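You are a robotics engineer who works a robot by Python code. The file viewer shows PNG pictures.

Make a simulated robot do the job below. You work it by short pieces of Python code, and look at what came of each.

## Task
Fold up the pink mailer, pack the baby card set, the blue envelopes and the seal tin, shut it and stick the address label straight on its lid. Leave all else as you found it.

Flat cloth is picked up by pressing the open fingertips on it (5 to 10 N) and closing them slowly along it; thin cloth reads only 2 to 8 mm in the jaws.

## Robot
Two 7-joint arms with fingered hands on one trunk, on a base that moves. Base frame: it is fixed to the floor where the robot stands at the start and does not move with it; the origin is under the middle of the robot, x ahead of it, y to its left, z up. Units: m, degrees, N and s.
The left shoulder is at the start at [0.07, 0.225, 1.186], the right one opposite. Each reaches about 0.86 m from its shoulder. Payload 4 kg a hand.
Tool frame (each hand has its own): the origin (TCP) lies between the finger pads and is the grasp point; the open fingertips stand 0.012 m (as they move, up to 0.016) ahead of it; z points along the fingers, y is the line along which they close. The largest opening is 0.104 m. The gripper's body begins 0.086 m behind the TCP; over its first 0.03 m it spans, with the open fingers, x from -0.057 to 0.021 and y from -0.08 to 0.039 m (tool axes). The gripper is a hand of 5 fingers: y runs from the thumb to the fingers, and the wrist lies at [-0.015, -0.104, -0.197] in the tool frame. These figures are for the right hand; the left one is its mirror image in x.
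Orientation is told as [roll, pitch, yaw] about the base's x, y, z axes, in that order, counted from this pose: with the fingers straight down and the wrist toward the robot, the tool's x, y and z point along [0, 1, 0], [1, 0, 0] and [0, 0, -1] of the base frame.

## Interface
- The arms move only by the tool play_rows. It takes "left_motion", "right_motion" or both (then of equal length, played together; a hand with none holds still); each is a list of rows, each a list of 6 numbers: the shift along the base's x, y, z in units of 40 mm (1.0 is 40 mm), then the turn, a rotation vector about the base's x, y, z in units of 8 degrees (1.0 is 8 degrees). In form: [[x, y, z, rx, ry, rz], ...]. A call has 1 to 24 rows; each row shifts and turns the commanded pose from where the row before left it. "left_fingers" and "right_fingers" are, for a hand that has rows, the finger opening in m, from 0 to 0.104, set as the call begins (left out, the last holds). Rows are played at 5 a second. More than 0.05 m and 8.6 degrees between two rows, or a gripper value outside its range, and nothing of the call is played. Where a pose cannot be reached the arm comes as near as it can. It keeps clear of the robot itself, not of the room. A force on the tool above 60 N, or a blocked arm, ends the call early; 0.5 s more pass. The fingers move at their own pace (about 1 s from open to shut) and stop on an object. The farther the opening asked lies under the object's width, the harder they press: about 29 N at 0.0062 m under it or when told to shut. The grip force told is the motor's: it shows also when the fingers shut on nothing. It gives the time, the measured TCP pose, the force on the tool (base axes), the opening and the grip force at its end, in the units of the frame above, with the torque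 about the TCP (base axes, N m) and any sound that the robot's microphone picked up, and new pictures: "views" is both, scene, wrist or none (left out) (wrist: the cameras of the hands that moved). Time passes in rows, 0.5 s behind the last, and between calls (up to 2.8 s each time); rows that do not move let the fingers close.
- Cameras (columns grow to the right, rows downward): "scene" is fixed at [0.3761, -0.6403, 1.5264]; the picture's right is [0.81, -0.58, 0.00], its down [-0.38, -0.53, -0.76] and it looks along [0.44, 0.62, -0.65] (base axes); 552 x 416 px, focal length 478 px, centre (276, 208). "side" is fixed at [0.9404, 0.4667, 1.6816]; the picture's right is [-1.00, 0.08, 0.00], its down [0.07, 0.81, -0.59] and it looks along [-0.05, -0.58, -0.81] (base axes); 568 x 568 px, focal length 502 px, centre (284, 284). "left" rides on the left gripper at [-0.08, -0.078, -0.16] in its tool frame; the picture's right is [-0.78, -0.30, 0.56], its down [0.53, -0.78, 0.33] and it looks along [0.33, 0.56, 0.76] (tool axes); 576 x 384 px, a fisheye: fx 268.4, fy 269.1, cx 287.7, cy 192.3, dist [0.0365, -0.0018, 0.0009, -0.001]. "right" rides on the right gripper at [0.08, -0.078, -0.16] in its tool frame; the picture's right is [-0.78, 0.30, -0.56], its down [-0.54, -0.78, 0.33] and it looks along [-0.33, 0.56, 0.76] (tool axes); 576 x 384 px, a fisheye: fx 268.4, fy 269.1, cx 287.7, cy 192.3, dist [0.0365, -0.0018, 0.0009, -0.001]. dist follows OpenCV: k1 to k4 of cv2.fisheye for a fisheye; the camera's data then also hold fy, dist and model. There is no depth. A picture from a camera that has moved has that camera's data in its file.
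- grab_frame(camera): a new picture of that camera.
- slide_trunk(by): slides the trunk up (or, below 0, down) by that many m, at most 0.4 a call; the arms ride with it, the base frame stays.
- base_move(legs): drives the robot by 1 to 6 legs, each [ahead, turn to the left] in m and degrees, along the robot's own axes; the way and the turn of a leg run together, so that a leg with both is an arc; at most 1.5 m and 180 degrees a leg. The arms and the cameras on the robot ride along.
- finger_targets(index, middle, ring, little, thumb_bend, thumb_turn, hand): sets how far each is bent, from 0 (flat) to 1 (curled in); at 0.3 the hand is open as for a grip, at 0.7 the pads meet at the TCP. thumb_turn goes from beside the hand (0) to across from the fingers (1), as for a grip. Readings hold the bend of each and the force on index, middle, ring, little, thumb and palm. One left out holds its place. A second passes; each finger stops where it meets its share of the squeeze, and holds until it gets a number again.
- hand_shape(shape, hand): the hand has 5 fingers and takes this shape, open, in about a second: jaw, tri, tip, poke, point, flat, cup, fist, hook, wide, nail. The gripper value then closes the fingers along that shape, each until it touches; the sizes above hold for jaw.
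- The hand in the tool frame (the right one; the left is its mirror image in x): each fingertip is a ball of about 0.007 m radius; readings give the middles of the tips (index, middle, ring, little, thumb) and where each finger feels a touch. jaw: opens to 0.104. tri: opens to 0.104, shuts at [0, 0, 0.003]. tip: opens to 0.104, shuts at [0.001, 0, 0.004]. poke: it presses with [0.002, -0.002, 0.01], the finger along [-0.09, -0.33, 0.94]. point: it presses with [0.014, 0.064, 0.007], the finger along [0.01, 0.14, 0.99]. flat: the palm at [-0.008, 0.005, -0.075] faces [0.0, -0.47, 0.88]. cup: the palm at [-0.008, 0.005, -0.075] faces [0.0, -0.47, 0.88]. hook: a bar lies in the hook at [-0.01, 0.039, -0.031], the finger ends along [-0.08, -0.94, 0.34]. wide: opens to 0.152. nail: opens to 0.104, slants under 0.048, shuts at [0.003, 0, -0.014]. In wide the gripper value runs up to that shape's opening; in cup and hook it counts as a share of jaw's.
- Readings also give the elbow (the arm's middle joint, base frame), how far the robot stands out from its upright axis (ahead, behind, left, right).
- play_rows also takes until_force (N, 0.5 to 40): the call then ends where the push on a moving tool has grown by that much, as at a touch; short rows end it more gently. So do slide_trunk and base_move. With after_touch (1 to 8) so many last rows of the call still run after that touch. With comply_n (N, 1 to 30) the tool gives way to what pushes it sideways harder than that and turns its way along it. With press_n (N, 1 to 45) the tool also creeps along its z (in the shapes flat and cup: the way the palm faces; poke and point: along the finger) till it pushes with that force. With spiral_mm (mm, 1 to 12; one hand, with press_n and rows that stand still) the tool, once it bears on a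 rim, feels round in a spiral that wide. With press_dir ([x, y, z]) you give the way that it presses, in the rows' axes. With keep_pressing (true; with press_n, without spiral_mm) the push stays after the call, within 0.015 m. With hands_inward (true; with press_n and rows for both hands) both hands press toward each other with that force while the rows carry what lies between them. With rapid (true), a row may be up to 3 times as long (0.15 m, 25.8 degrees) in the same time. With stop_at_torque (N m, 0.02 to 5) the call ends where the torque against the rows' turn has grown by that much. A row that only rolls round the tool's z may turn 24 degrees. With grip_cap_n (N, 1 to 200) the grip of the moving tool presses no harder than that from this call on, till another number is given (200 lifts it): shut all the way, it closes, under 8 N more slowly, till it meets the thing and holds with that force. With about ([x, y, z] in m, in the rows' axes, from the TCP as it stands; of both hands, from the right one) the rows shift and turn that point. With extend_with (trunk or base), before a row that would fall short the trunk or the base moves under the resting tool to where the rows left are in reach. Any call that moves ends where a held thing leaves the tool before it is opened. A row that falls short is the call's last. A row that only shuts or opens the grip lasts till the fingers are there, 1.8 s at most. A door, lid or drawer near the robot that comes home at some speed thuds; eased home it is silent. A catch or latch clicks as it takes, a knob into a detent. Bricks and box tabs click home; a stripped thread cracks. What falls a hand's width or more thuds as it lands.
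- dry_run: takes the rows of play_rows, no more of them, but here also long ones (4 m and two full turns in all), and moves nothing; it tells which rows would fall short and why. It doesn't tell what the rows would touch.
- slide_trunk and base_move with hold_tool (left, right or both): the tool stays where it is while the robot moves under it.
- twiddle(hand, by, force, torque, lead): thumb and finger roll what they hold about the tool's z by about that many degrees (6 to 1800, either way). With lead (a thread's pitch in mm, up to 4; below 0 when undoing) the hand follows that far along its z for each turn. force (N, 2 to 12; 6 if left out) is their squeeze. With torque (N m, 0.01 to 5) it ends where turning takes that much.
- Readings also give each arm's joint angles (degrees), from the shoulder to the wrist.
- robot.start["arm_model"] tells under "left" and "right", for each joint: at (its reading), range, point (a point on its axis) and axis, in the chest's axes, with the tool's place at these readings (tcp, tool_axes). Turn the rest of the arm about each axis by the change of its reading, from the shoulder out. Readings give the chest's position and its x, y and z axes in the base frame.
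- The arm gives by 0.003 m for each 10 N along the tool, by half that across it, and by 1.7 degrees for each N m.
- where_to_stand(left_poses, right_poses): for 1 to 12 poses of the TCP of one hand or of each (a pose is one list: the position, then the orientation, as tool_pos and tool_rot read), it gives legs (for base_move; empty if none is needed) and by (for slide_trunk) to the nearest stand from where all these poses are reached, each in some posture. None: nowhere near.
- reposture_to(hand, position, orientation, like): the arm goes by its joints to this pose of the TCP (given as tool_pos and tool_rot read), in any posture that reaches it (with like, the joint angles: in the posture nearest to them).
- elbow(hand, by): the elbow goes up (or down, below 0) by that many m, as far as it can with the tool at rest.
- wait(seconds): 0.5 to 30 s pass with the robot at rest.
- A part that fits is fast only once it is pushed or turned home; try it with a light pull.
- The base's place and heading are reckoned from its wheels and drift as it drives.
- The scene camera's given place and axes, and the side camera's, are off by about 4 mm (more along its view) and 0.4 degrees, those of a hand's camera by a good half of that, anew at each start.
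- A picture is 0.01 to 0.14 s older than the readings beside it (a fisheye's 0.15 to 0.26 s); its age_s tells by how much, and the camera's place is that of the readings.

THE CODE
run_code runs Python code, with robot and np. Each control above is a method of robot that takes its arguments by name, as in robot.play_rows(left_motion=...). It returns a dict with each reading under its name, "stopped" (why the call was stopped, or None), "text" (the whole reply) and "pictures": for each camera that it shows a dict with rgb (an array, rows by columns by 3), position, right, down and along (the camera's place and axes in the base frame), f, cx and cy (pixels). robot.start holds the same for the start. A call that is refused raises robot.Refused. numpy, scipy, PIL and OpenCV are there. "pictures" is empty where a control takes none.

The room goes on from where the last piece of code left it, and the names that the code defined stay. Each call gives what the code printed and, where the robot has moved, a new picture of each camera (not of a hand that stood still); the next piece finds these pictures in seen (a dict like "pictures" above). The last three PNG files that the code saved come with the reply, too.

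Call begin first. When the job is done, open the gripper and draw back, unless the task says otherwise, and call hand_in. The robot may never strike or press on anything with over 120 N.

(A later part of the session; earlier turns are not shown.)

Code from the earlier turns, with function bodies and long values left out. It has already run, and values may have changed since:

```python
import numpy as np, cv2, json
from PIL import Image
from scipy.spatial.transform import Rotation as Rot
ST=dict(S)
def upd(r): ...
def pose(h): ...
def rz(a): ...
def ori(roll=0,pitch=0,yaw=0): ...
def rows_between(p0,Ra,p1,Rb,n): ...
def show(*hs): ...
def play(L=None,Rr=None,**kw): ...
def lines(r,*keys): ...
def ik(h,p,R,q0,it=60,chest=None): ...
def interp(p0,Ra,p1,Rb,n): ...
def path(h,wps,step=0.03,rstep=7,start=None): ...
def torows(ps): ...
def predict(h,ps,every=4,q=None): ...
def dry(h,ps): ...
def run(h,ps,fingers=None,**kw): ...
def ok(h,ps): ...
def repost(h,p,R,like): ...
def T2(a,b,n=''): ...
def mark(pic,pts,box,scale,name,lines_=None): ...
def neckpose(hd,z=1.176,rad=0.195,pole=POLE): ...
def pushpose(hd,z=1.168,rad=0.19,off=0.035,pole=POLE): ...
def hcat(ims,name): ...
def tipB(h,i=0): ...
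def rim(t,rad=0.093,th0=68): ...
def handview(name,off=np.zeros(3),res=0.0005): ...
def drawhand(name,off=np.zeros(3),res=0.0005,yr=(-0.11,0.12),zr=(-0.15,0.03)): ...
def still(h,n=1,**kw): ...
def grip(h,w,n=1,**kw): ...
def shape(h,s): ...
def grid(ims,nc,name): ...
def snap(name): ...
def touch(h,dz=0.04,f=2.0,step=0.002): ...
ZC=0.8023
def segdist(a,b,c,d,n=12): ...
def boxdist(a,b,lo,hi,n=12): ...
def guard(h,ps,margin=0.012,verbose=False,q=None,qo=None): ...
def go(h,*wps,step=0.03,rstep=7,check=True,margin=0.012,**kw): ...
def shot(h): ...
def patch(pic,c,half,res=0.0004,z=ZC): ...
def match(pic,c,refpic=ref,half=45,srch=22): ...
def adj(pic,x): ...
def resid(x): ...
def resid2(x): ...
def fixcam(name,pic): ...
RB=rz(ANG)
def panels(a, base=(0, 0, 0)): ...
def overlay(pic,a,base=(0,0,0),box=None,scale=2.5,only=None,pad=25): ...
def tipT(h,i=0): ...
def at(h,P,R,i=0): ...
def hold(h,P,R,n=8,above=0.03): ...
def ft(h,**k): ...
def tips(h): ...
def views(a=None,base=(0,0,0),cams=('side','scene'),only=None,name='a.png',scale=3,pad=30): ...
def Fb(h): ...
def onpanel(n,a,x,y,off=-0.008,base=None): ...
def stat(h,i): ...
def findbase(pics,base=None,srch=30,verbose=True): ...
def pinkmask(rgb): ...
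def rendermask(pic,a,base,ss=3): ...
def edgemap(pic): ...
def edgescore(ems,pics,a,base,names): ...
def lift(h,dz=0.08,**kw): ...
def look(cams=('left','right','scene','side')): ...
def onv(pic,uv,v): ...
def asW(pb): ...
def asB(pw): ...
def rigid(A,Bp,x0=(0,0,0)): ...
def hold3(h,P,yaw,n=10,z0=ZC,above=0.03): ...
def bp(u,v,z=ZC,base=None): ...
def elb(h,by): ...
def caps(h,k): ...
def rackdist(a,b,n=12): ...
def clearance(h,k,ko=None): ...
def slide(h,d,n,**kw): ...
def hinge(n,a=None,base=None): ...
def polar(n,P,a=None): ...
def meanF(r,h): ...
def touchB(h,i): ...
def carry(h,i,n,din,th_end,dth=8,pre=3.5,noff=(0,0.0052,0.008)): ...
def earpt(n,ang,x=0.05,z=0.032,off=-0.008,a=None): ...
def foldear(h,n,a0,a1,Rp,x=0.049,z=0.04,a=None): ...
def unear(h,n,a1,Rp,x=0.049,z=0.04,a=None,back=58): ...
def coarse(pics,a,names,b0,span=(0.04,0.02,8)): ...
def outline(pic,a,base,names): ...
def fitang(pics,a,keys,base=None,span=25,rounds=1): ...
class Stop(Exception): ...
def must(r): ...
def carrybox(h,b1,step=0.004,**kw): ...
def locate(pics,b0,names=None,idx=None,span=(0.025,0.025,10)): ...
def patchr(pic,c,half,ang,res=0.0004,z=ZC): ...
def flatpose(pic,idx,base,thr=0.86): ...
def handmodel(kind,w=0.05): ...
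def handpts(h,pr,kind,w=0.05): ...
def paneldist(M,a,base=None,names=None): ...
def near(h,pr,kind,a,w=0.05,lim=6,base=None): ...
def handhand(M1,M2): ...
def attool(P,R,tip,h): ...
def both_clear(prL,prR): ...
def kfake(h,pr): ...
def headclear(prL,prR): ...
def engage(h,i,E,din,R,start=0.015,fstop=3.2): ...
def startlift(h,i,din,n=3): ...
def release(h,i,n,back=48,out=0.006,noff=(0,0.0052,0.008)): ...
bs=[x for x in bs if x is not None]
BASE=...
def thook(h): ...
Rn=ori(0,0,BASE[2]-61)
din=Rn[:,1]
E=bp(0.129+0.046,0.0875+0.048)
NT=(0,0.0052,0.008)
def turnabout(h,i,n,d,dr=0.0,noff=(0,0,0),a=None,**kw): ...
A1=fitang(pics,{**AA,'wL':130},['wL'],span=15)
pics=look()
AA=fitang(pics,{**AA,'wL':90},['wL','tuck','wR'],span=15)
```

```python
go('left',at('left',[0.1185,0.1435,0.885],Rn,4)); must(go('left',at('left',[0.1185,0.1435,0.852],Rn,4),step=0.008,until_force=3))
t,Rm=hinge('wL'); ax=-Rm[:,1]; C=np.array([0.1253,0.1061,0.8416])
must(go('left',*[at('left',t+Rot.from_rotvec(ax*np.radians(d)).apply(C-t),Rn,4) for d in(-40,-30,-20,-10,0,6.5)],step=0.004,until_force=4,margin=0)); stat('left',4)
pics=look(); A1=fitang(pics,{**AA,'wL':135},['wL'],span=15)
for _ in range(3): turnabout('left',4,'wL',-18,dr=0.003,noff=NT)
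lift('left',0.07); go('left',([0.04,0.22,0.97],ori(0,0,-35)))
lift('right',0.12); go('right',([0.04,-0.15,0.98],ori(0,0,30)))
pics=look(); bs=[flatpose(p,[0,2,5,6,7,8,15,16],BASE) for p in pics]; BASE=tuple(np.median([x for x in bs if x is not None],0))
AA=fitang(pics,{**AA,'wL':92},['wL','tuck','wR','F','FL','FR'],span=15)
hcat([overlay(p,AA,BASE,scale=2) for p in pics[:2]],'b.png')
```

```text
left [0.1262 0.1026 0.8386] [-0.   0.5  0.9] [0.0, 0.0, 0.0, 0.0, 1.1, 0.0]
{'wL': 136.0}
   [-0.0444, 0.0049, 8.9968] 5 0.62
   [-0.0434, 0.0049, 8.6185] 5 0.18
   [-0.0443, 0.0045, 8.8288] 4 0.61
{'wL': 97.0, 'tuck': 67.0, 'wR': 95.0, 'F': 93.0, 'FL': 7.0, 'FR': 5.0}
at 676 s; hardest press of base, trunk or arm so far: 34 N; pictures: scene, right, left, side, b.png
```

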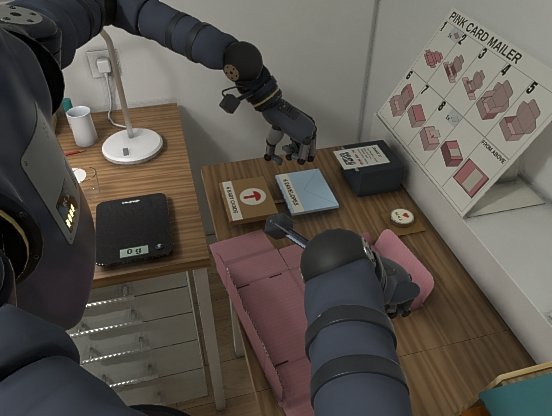

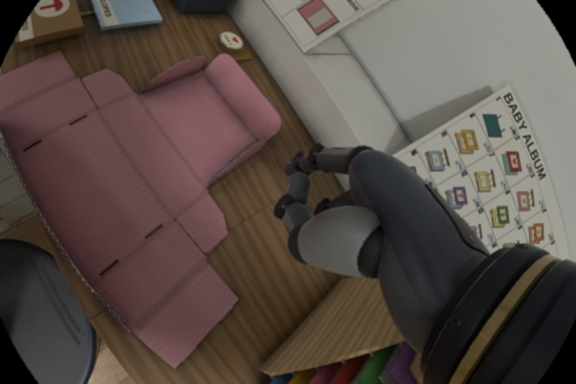

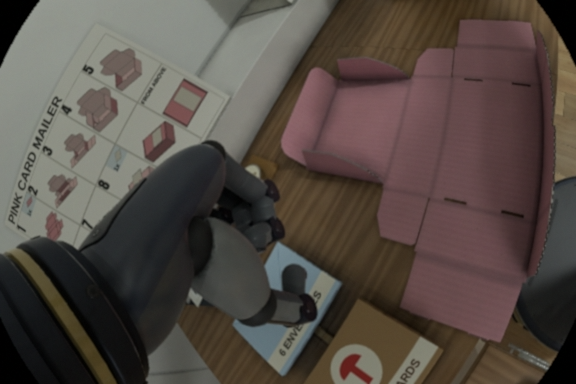

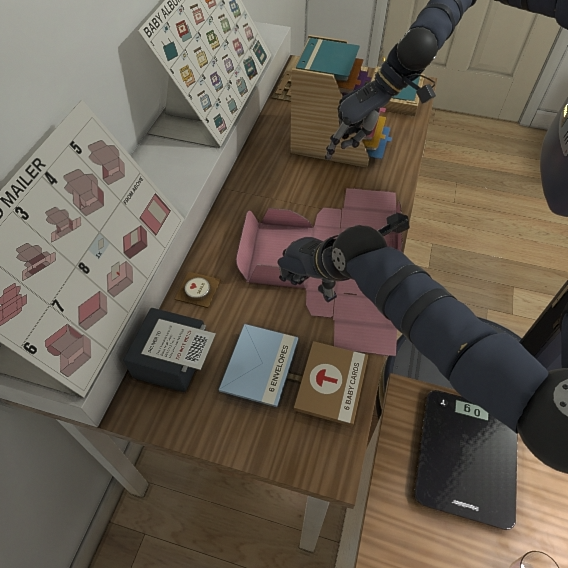

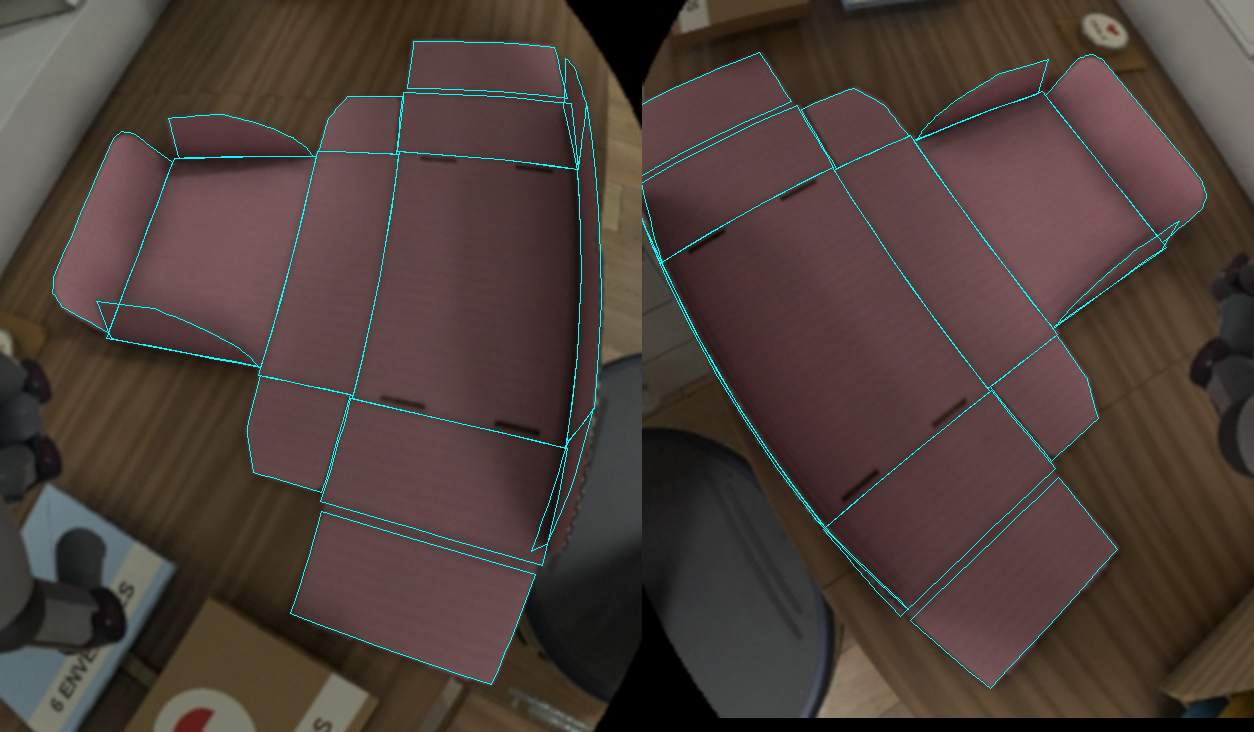

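```python
AA.update(wL=95,wR=95,F=94,FL=0,FR=3,tuck=67)
def lidframe(th,lam,base=None): return panels({**AA,'B':th,'lid':lam-th},BASE if base is None else base)['lid'][0]
G_l=(np.array([0.066,0.0868,0.030]),ori(0,0,-90))   # pinch pose in the lid's frame
def lidgrip(th,lam,G=None):
    G=G or G_l; Rm,t=lidframe(th,lam); return (t+Rm@G[0],Rm@G[1])
PH=(0.0,-0.005); RRh=ori(0,20,12+BASE[2])
prR=attool(bp(*PH,ZC+0.007),RRh,(13,62,0),'right')
for th,lam in((0,0),(45,8),(90,18),(120,27),(138,33)):
    a={**AA,'B':th,'lid':lam-th}; prL=lidgrip(th,lam)
    print(th,both_clear(prL,prR),handhand(handpts('left',prL,'jaw',0.004),handpts('right',prR,'point')),near('right',prR,'point',a,lim=10),near('left',prL,'jaw',a,0.004))
print(near('left',lidgrip(0,0),'jaw',AA,0.04))
```

```text
0 (80, ('palm', 'table'), np.float64(0.0), np.float64(0.0), [63, 38, -87, 68, 111, -50, -68], [58, 20, -99, 112, 37, -81, 79]) 183 {'base': (np.float64(-0.5), 'I3.0'), 'F': (np.float64(8.8), 'T1.5')} {'wL': (np.float64(-1.1), 'M3.0')}
45 (80, ('palm', 'table'), np.float64(0.0), np.float64(0.0), [68, 47, -91, 89, 100, -41, -55], [58, 20, -99, 112, 37, -81, 79]) 159 {'base': (np.float64(-0.5), 'I3.0'), 'F': (np.float64(8.8), 'T1.5')} {'wL': (np.float64(-1.1), 'M3.0')}
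90 (80, ('palm', 'table'), np.float64(0.0), np.float64(0.0), [72, 57, -97, 111, 74, -33, -32], [58, 20, -99, 112, 37, -81, 79]) 114 {'base': (np.float64(-0.5), 'I3.0'), 'F': (np.float64(8.8), 'T1.5')} {'wL': (np.float64(-1.1), 'M3.0')}
120 (66, ('cam', 'right cam'), np.float64(0.0), np.float64(0.0), [66, 61, -97, 123, 42, -32, -10], [58, 20, -99, 112, 37, -81, 79]) 81 {'base': (np.float64(-0.5), 'I3.0'), 'F': (np.float64(8.8), 'T1.5')} {'wL': (np.float64(-1.1), 'M3.0')}
138 (58, ('palm', 'right cam'), np.float64(0.0), np.float64(0.0), [60, 63, -97, 128, 21, -34, 2], [58, 20, -99, 112, 37, -81, 79]) 65 {'base': (np.float64(-0.5), 'I3.0'), 'F': (np.float64(8.8), 'T1.5'), 'B': (np.float64(7.9), 'I1.2'), 'lid': (np.float64(7.9), 'I1.2')} {'wL': (np.float64(-1.1), 'M3.0')}
{}
at 676 s; hardest press of base, trunk or arm so far: 34 N; pictures: none, as the robot has not moved
```

```python
P=bp(*PH); go('right',at('right',P+[0,0,0.12],RRh)); hold('right',P,RRh,n=16)
shape('left','jaw'); grip('left',0.035,8)
p,R=lidgrip(0,0); go('left',(p+[0,0,0.08],R)); must(go('left',(p,R),step=0.01,until_force=3))
r=grip('left',0.0,6,grip_cap_n=20); show('left'); tips('left')
for th,lam in((15,2),(30,5),(45,8)):
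    must(go('left',lidgrip(th,lam),step=0.004,rstep=2,until_force=8)); r=upd(robot.wait(seconds=0.5)); print(th,np.round(meanF(r,'left'),1),np.round(np.array(ST['left_moment'])@RB,2),np.round(meanF(r,'right'),1))
pics=look(); A1=fitang(pics,{**AA,'B':45,'lid':-37},['B','lid'],span=12,rounds=2)
hcat([overlay(p,A1,BASE,scale=2) for p in pics[:2]]+[overlay(pics[3],A1,BASE,scale=2.5)],'a.png')
```

```text
hold [-0.0404  0.0015  0.8103] [-2.9 -3.  16.4] [17.1, 0.0, 0.0, 0.0, 0.0, 0.0]
left p [0.1348 0.1213 0.8302] rpy [ -0.    0.2 -81.1] F [ 2.2 -0.9  0.2] w 0.0 ff [12.3, 4.4, 3.3, 0.6, 19.7, 0.0] q [ 62  38 -84  68 109 -51 -68]
left [0.71, 0.71, 0.71, 0.72, 0.68, 1.0] [[-9, 1, 4], [10, 2, 3], [26, 1, 0], [43, 2, -12], [-1, -10, 3]]
15 [-2.7 -0.8 -3. ] [ 0.04 -0.11 -0.12] [ 0.3 -0.2 14.8]
30 [-3.6 -1.4 -4.9] [ 0.01 -0.2  -0.2 ] [ 0.4  0.3 17.4]
45 [-3.3 -2.5 -6.1] [ 0.04 -0.24 -0.2 ] [-0.2  0.6 16.1]
{'B': 40.0, 'lid': -25.0}
at 704 s; hardest press of base, trunk or arm so far: 34 N; pictures: scene, right, left, side
```

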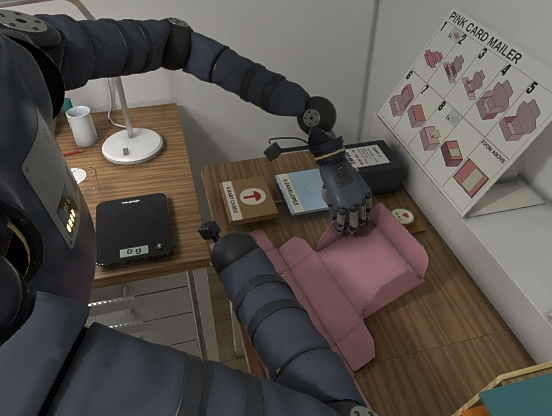

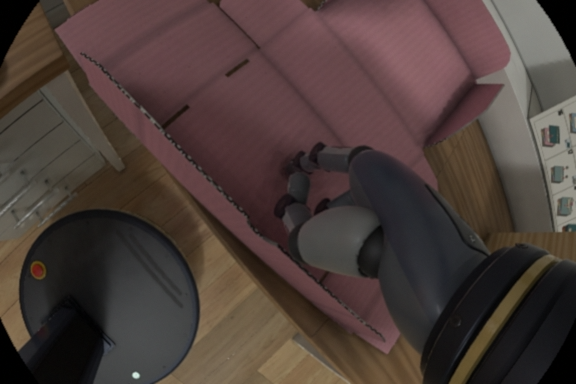

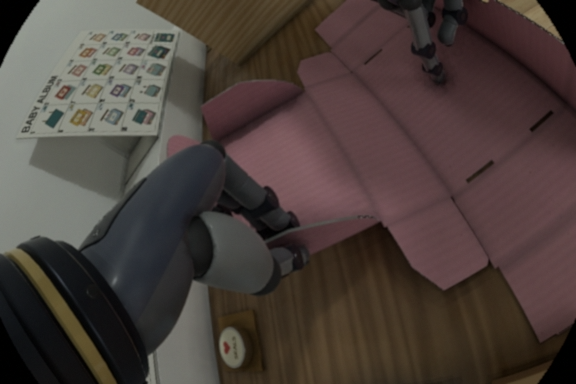

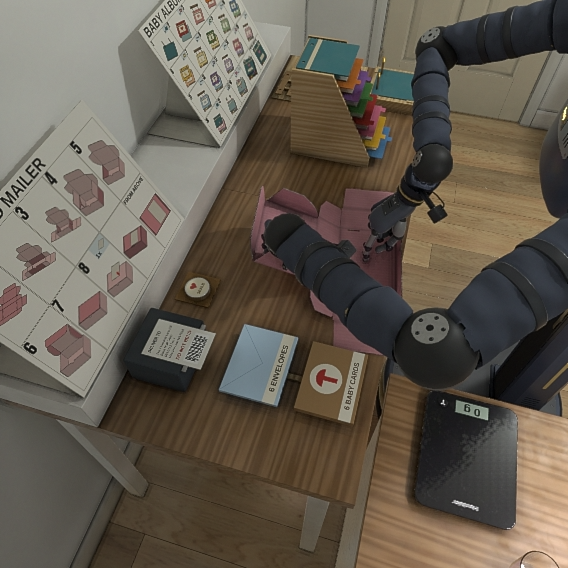

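View /workdir/runs/start0/a.png

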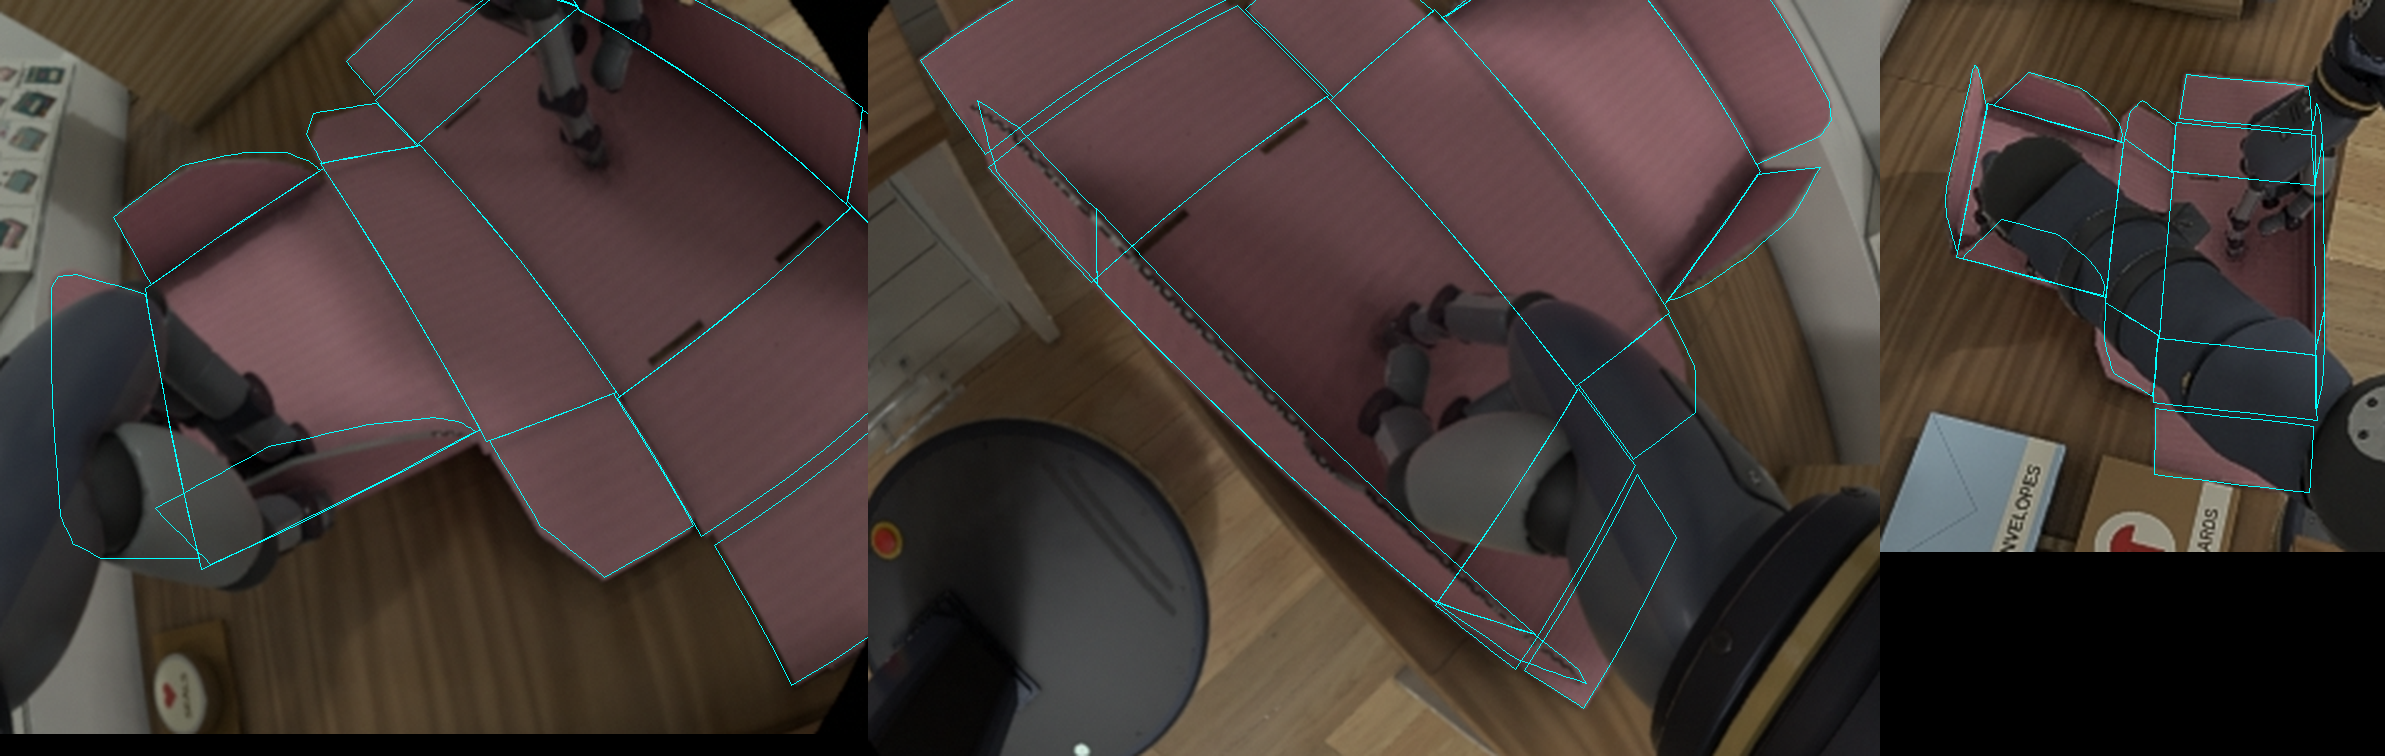

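```python
def hcat(ims,name):
    H=max(i.height for i in ims); o=Image.new('RGB',(sum(i.width for i in ims),H)); x=0
    for i in ims: o.paste(i,(x,0)); x+=i.width
    if name:
        if o.width>1800: o=o.resize((1800,int(H*1800/o.width)),Image.LANCZOS)
        o.save(name)
    return o
def moverel(h,dp,dR=np.eye(3),n=4,tail=2,**kw):
    rows=rows_between(np.zeros(3),np.eye(3),np.array(dp),dR,n)+[[0]*6]*tail
    r=play(**{('L' if h=='left' else 'Rr'):rows},**kw); lines(r,'leant','short','sound','click'); return r
Qb=rz(BASE[2])
def wallstep(th0,th1,l0,l1,pre=2.5):
    a,b=lidgrip(th0,l0),lidgrip(th1,l1); tm=np.radians((th0+th1)/2); pd=-Qb@np.array([np.cos(tm),0,np.sin(tm)])
    r=must(moverel('left',b[0]-a[0],b[1]@a[1].T,n=5,tail=3,press_n=pre,press_dir=[float(x) for x in RB@pd]))
    print(th1,np.round(meanF(r,'left')@Qb,1),np.round(np.array(ST['left_moment'])@RB@Qb,2),np.round(meanF(r,'right')@Qb,1),np.round(tipB('right'),4))
wallstep(40,55,15,16); wallstep(55,70,16,17); wallstep(70,85,17,18)
pics=look(); A1=fitang(pics,{**AA,'B':85,'lid':-65},['B','lid'],span=20,rounds=3)
hcat([overlay(p,A1,BASE,scale=1.6) for p in pics[:2]]+[overlay(pics[2],A1,BASE,scale=2.2)],'a.png')
```

```text
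55 [ 3.2 -0.4 -0. ] [ 0.04 -0.21 -0.1 ] [-0.5  0.2 16.3] [-0.0383  0.0038  0.8074]
70 [ 4.  -0.5  1.9] [ 0.06 -0.12 -0.15] [-1.8 -0.1 16.6] [-0.0405  0.0041  0.8084]
85 [ 4.4 -1.   2.6] [ 0.   -0.13 -0.09] [-1.7 -0.4 16.3] [-0.0401  0.0038  0.8087]
{'B': 41.0, 'lid': -24.0}
at 711 s; hardest press of base, trunk or arm so far: 34 N; pictures: scene, right, left, side, a.png
```

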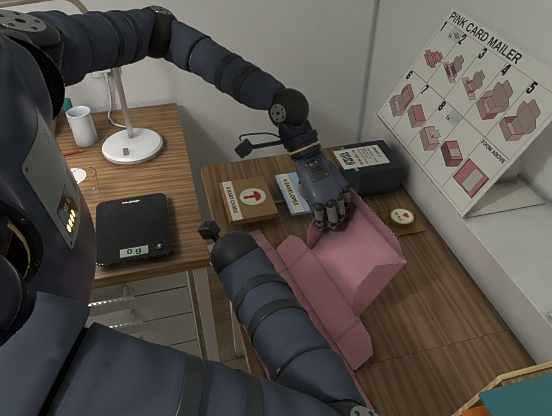

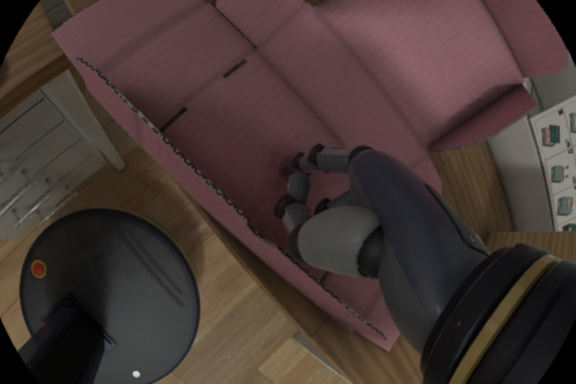

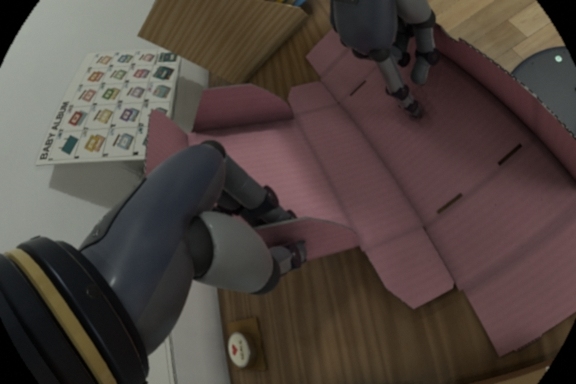

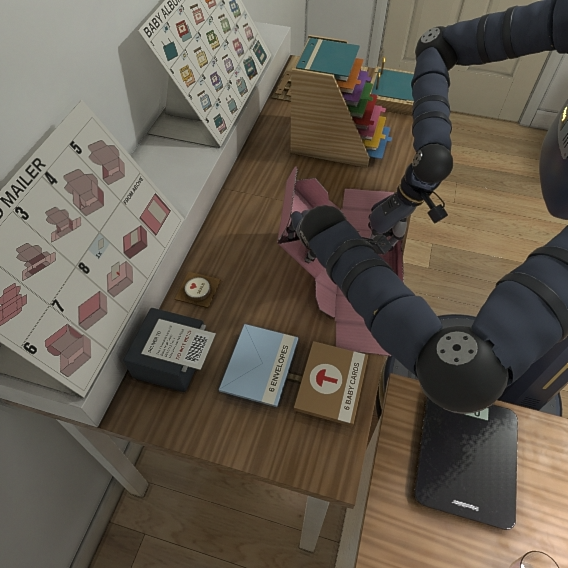

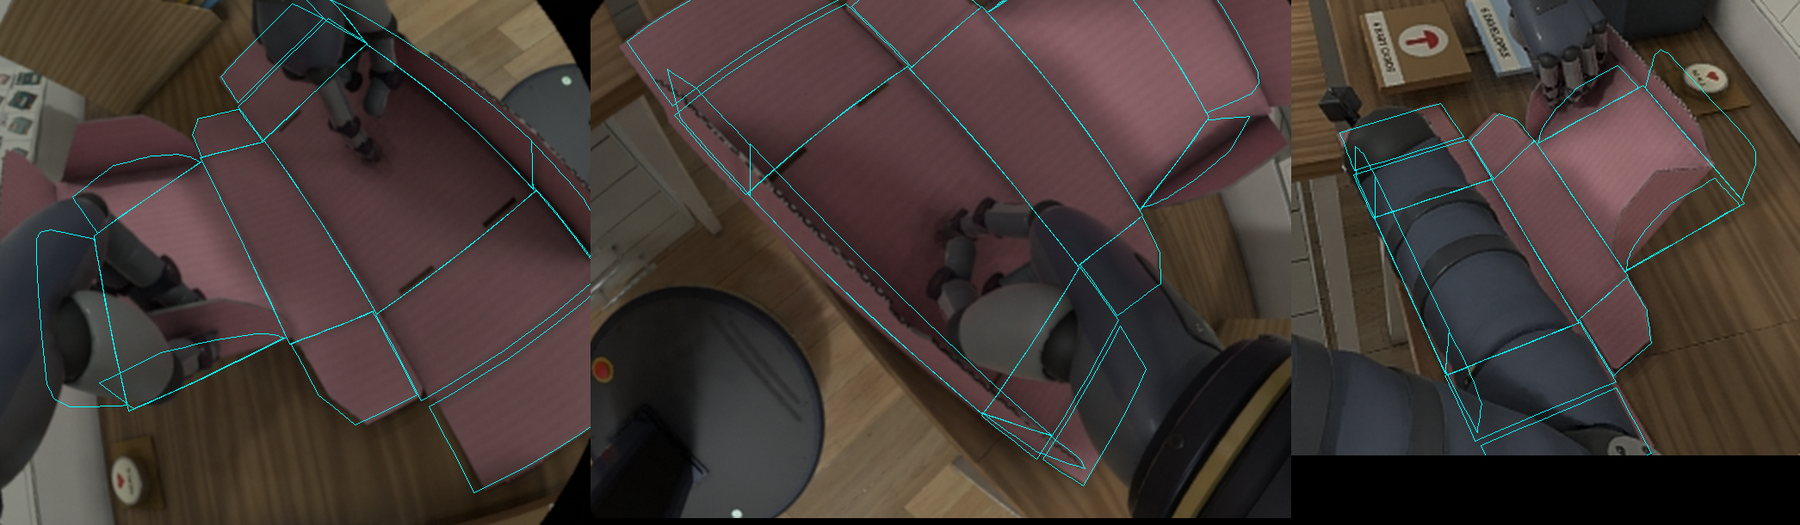

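```python
import inspect
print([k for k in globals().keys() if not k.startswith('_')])
print(BASE, AA)
```

```text
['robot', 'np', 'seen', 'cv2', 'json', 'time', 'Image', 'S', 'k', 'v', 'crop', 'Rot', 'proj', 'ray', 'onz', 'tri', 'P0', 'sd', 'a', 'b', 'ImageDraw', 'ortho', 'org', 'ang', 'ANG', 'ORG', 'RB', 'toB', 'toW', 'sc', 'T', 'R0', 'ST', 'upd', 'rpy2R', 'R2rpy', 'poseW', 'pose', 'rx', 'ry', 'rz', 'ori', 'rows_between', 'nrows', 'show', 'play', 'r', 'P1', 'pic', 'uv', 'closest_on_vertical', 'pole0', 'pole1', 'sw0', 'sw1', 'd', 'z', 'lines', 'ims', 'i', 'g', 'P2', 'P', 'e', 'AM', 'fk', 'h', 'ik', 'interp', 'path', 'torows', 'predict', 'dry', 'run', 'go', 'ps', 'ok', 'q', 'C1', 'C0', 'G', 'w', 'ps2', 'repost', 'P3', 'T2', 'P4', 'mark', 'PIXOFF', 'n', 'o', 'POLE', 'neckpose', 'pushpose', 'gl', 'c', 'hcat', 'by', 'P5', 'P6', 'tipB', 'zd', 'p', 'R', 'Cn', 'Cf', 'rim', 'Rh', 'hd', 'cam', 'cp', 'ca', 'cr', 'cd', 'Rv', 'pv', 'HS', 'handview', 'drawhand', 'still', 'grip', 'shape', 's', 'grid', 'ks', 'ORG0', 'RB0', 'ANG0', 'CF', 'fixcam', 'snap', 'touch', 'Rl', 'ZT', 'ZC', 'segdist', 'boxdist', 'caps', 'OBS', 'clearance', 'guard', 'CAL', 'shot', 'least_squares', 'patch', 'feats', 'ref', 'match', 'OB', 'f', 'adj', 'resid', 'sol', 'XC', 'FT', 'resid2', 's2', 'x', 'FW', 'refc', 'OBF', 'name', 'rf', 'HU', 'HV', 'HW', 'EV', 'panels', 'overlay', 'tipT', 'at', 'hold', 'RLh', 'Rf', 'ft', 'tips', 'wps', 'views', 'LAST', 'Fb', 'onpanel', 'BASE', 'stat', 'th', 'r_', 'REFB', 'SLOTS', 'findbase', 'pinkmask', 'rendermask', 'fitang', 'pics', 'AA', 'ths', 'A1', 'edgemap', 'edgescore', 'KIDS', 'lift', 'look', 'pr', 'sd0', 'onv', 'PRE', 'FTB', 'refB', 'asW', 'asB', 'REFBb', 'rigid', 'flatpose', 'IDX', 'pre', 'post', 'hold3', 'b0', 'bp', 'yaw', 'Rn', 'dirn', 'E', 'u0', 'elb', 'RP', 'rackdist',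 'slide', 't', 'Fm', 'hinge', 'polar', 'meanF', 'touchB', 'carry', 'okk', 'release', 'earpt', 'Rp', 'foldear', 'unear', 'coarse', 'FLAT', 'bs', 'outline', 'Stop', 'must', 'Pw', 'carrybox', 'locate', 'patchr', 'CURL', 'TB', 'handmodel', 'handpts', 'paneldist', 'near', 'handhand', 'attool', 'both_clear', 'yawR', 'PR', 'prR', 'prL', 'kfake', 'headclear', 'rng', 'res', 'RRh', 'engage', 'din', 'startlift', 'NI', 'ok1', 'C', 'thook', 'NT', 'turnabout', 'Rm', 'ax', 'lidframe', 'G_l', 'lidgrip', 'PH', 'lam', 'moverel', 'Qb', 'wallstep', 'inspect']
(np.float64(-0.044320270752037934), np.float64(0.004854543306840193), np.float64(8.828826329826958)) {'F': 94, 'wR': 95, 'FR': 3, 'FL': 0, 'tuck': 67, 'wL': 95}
at 711 s; hardest press of base, trunk or arm so far: 34 N; pictures: none, as the robot has not moved
```

```python
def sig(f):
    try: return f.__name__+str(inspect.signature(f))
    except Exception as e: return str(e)
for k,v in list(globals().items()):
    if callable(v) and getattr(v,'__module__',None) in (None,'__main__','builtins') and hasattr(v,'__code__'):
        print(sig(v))
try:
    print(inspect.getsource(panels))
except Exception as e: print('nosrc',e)
pics=look()
print(pics.keys())
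hcat([pics[k]['rgb'] for k in ['scene','side']]) if False else None
```

```text
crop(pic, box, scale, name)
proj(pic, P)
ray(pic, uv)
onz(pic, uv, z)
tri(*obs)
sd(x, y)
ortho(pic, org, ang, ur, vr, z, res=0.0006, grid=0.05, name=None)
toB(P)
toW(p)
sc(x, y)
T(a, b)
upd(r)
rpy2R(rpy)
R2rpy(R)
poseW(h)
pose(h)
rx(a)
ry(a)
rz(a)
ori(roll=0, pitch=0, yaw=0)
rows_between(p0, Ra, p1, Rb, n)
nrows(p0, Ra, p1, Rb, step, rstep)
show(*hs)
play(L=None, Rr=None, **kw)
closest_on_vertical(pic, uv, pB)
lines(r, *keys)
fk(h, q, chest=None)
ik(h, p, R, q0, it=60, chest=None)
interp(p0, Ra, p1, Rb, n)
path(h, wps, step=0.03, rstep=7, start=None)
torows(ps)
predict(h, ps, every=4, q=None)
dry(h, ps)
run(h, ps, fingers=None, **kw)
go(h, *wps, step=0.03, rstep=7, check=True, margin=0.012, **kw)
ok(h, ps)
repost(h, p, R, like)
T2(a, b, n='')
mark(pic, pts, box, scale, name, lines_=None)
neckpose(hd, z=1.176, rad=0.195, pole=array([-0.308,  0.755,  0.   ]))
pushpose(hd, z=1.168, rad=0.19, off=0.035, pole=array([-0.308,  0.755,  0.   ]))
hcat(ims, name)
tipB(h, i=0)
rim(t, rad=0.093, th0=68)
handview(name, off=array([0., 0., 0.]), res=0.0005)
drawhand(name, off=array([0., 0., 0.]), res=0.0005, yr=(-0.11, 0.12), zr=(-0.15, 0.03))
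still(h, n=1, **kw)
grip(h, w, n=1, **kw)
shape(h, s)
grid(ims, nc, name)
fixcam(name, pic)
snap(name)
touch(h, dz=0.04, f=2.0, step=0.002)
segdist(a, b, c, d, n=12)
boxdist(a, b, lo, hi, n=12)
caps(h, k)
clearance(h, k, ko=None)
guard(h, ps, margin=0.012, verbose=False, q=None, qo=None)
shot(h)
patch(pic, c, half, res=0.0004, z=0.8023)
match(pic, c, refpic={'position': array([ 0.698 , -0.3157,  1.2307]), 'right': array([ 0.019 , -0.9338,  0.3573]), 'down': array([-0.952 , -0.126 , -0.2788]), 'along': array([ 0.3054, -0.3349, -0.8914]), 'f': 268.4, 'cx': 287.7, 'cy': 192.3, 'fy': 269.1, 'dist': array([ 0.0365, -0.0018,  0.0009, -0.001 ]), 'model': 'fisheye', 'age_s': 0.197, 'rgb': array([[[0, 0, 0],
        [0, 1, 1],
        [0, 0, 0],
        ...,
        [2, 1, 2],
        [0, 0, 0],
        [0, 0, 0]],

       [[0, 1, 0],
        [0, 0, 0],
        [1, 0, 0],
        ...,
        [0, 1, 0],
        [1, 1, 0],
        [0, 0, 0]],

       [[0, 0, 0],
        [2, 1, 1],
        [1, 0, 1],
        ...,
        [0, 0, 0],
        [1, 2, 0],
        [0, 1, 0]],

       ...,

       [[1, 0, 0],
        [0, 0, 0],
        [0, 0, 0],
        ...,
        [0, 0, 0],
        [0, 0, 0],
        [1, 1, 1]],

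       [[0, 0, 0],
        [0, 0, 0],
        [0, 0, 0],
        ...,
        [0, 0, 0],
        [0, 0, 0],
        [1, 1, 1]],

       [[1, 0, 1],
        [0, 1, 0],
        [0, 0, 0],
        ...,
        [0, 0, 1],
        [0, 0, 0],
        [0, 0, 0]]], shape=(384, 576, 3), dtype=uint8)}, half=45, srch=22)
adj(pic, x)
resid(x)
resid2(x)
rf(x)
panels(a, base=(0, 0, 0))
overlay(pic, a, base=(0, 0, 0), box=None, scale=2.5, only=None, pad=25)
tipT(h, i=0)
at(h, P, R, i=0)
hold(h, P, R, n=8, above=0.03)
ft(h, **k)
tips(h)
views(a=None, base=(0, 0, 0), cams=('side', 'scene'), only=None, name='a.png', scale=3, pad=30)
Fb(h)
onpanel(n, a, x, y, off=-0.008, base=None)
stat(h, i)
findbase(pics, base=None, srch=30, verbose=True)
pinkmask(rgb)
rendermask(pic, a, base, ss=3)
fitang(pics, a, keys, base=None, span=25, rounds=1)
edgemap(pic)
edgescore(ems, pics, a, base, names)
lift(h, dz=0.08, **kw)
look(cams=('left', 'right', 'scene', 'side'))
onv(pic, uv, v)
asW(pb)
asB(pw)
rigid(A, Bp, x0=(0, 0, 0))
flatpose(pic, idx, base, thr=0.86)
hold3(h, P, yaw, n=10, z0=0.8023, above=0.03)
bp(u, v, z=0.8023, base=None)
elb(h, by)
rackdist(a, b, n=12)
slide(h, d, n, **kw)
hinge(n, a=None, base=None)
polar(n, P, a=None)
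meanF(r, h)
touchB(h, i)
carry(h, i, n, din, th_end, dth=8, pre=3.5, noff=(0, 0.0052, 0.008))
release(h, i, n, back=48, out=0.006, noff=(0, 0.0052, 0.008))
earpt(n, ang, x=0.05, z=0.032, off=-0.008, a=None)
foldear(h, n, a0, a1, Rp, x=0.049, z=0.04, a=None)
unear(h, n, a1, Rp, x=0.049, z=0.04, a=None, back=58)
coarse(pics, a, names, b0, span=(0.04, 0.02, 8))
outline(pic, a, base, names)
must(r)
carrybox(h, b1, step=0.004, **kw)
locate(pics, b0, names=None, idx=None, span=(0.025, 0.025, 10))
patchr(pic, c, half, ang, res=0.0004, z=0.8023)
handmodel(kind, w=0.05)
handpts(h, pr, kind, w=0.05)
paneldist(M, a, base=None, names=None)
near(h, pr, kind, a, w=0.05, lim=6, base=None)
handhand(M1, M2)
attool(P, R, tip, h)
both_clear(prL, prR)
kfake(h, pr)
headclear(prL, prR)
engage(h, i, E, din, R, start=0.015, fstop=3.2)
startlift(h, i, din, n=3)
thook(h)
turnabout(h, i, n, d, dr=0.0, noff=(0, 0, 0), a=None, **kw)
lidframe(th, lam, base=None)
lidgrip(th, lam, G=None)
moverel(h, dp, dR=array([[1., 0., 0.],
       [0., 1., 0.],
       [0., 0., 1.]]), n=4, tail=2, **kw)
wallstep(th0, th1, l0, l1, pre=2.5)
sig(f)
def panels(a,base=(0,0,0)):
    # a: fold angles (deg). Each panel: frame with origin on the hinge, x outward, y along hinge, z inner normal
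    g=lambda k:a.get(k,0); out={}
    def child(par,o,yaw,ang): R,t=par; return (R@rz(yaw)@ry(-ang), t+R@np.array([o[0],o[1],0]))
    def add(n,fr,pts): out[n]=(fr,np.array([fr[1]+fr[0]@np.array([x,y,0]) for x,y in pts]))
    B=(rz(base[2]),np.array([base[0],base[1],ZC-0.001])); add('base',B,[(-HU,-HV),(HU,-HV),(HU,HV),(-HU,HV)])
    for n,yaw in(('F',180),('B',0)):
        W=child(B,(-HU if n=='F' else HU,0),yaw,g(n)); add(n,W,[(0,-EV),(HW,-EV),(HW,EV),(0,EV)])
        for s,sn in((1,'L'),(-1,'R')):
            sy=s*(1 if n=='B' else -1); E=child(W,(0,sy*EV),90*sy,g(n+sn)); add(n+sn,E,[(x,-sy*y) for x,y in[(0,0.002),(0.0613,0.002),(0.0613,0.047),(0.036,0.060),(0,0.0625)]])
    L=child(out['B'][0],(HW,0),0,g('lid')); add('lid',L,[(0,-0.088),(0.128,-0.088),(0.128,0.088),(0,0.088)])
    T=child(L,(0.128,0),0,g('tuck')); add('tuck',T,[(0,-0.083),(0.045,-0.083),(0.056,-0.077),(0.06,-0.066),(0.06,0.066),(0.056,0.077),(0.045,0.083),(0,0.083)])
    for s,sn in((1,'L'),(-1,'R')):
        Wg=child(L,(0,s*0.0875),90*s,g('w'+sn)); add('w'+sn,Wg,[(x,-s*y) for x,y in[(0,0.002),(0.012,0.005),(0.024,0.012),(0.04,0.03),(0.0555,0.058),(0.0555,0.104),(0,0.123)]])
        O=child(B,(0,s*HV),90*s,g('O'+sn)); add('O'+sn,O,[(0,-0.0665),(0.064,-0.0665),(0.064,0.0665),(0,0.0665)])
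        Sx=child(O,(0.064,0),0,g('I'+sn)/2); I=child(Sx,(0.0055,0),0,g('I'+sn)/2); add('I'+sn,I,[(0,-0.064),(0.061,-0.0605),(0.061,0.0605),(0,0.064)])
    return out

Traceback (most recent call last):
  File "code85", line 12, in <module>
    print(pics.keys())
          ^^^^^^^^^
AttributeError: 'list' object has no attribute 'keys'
at 711 s; hardest press of base, trunk or arm so far: 34 N; pictures: scene, right, side
```

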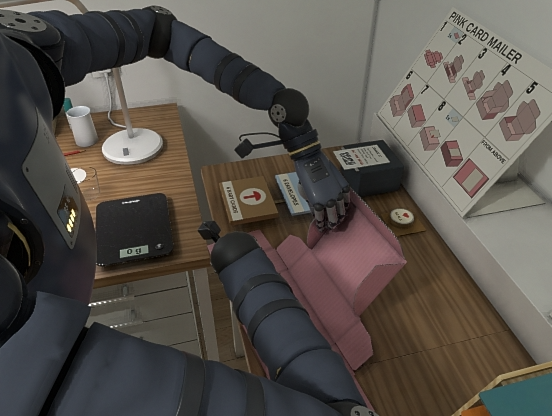

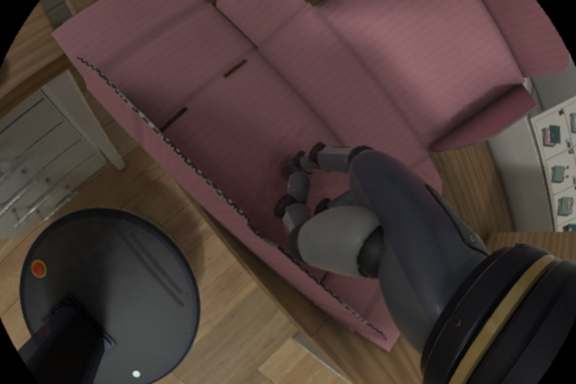

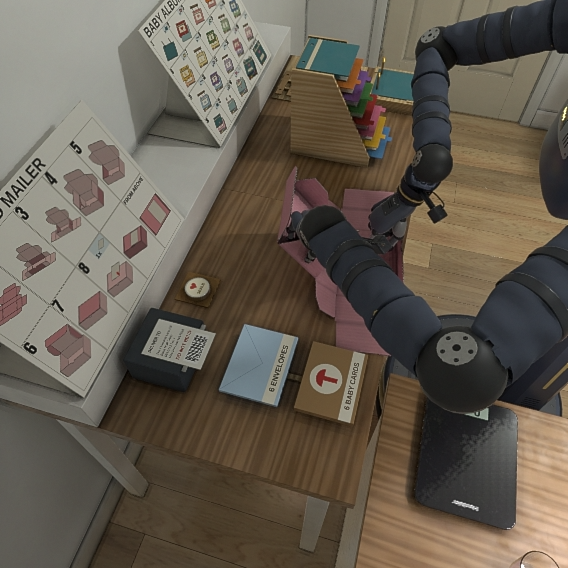

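```python
a={**AA,'B':41,'lid':5}
a=fitang(pics,a,['B','lid'],span=20)
hcat([overlay(p,a,BASE,scale=2) for p in pics[:2]],'a.png')
hcat([overlay(p,a,BASE,scale=3) for p in pics[2:]],'b.png')
show('left','right'); tips('left'); print(ST.keys())
```

```text
{'B': 44.0, 'lid': 5.0}
left p [0.0686 0.1106 0.9111] rpy [ 11.4  -0.2 -81. ] F [ 3.8 -1.1  3.1] w 0.0 ff [12.4, 3.9, 2.5, 2.6, 18.4, 0.0] q [ 68  55 -89 105  87 -40 -41]
right p [-0.0907 -0.03    0.8258] rpy [ 0.5 17.7 21.4] F [-1.4 -0.  15.1] w 0.096 ff [14.9, 0.1, 0.1, 0.0, 0.0, 0.1] q [  60   20 -102  113   36  -79   82]
left [0.7, 0.71, 0.71, 0.71, 0.69, 1.0] [[-5, 4, 3], [10, 4, 4], [28, 2, 1], [43, 3, -11], [2, -8, 2]]
dict_keys(['stopped', 'text', 'clock', 'left_tool_pos', 'left_tool_rot', 'left_wrist_force', 'left_moment', 'left_gripper_width', 'left_grip_force', 'left_shape', 'left_bend', 'left_finger forces', 'left_fingertips', 'left_joint angles', 'left_elbow', 'right_tool_pos', 'right_tool_rot', 'right_wrist_force', 'right_moment', 'right_gripper_width', 'right_grip_force', 'right_shape', 'right_bend', 'right_finger forces', 'right_fingertips', 'right_joint angles', 'right_elbow', 'trunk travel left (down, up)', 'robot x, y, heading', 'stands out', 'chest position', 'chest axes', 'pictures', 'arm_model', "right joints allow a turn about the tool's z of", 'the left upper arm leant on something, up to 38 N', 'hardest press of base, trunk or arm so far', 'left_mean force', 'right_mean force', 'the left upper arm leant on something, up to 23 N', 'left hand out of reach, approached as far as the arm can', "left joints allow a turn about the tool's z of", 'right_touch', 'stopped in row 21 (right hand)', 'stopped in row 8 (right hand)', 'stopped in row 11 (left hand)', 'left_touch', 'taken', 'left_still pressing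 with', 'stopped in row 3 (right hand)', 'right_still pressing with'])
at 711 s; hardest press of base, trunk or arm so far: 34 N; pictures: a.png, b.png
```

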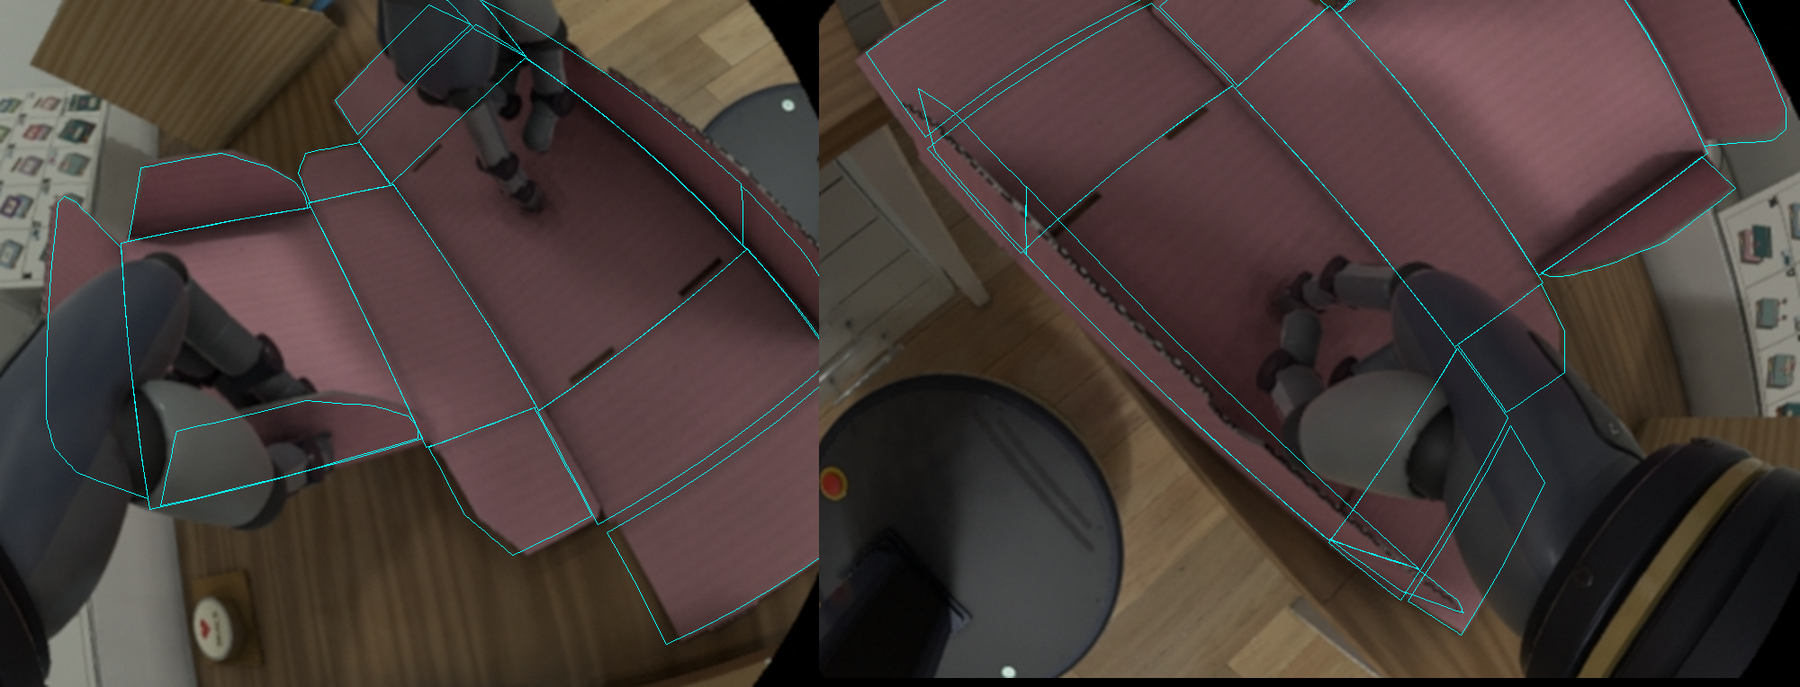

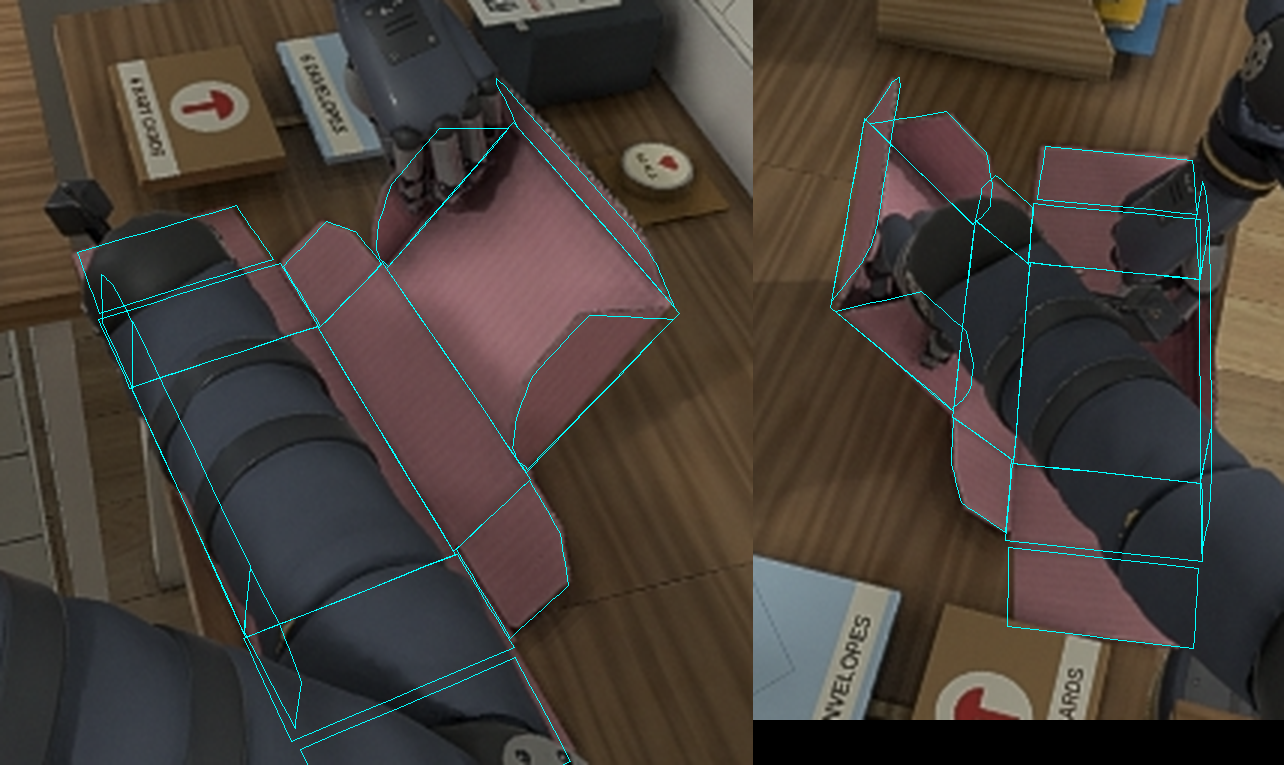

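```python
tB,RmB=hinge('B'); axB=-RmB[:,1]
p,R=pose('left'); print(polar('B',p), axB)
def swing(h,d,dr=0.0,frac=1.0,start=None):
    p,R=pose(h) if start is None else start; Q=Rot.from_rotvec(axB*np.radians(d)); rad=(p-tB)-((p-tB)@axB)*axB; rad/=np.linalg.norm(rad)
    return (tB+Q.apply(p+rad*dr-tB),Rot.from_rotvec(axB*np.radians(d*frac)).as_matrix()@R)
s0=pose('left')
w=[swing('left',d,0.001*d/22,0.8,s0) for d in (5.5,11,16.5,22)]
ps=path('left',w,0.004,2); print(guard('left',ps,verbose=True)); print(dry('left',ps)[:400])
print(near('right',pose('right'),'point',{**AA,'B':68,'lid':8},lim=25))
```

```text
(np.float64(60.441361310815516), np.float64(0.12622847507278676), np.float64(0.08715740886484356)) [ 0.15348301 -0.98815129 -0.        ]
clearance 0.069 ('cam', 'right cam', 16) of 17 err 0.0000 q [ 60  63 -87 126  45 -36 -15] elb [-0.22  0.46  1.18]
True
every row is in reach
left fingertips at the last pose, as now bent (base frame): [[0.784, -0.151, 0.92], [0.798, -0.153, 0.927], [0.811, -0.155, 0.938], [0.819, -0.157, 0.956], [0.791, -0.14, 0.924]]
{'base': (np.float64(-2.7), 'I3.0'), 'F': (np.float64(8.3), 'T1.3')}
at 711 s; hardest press of base, trunk or arm so far: 34 N; pictures: scene, side
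```

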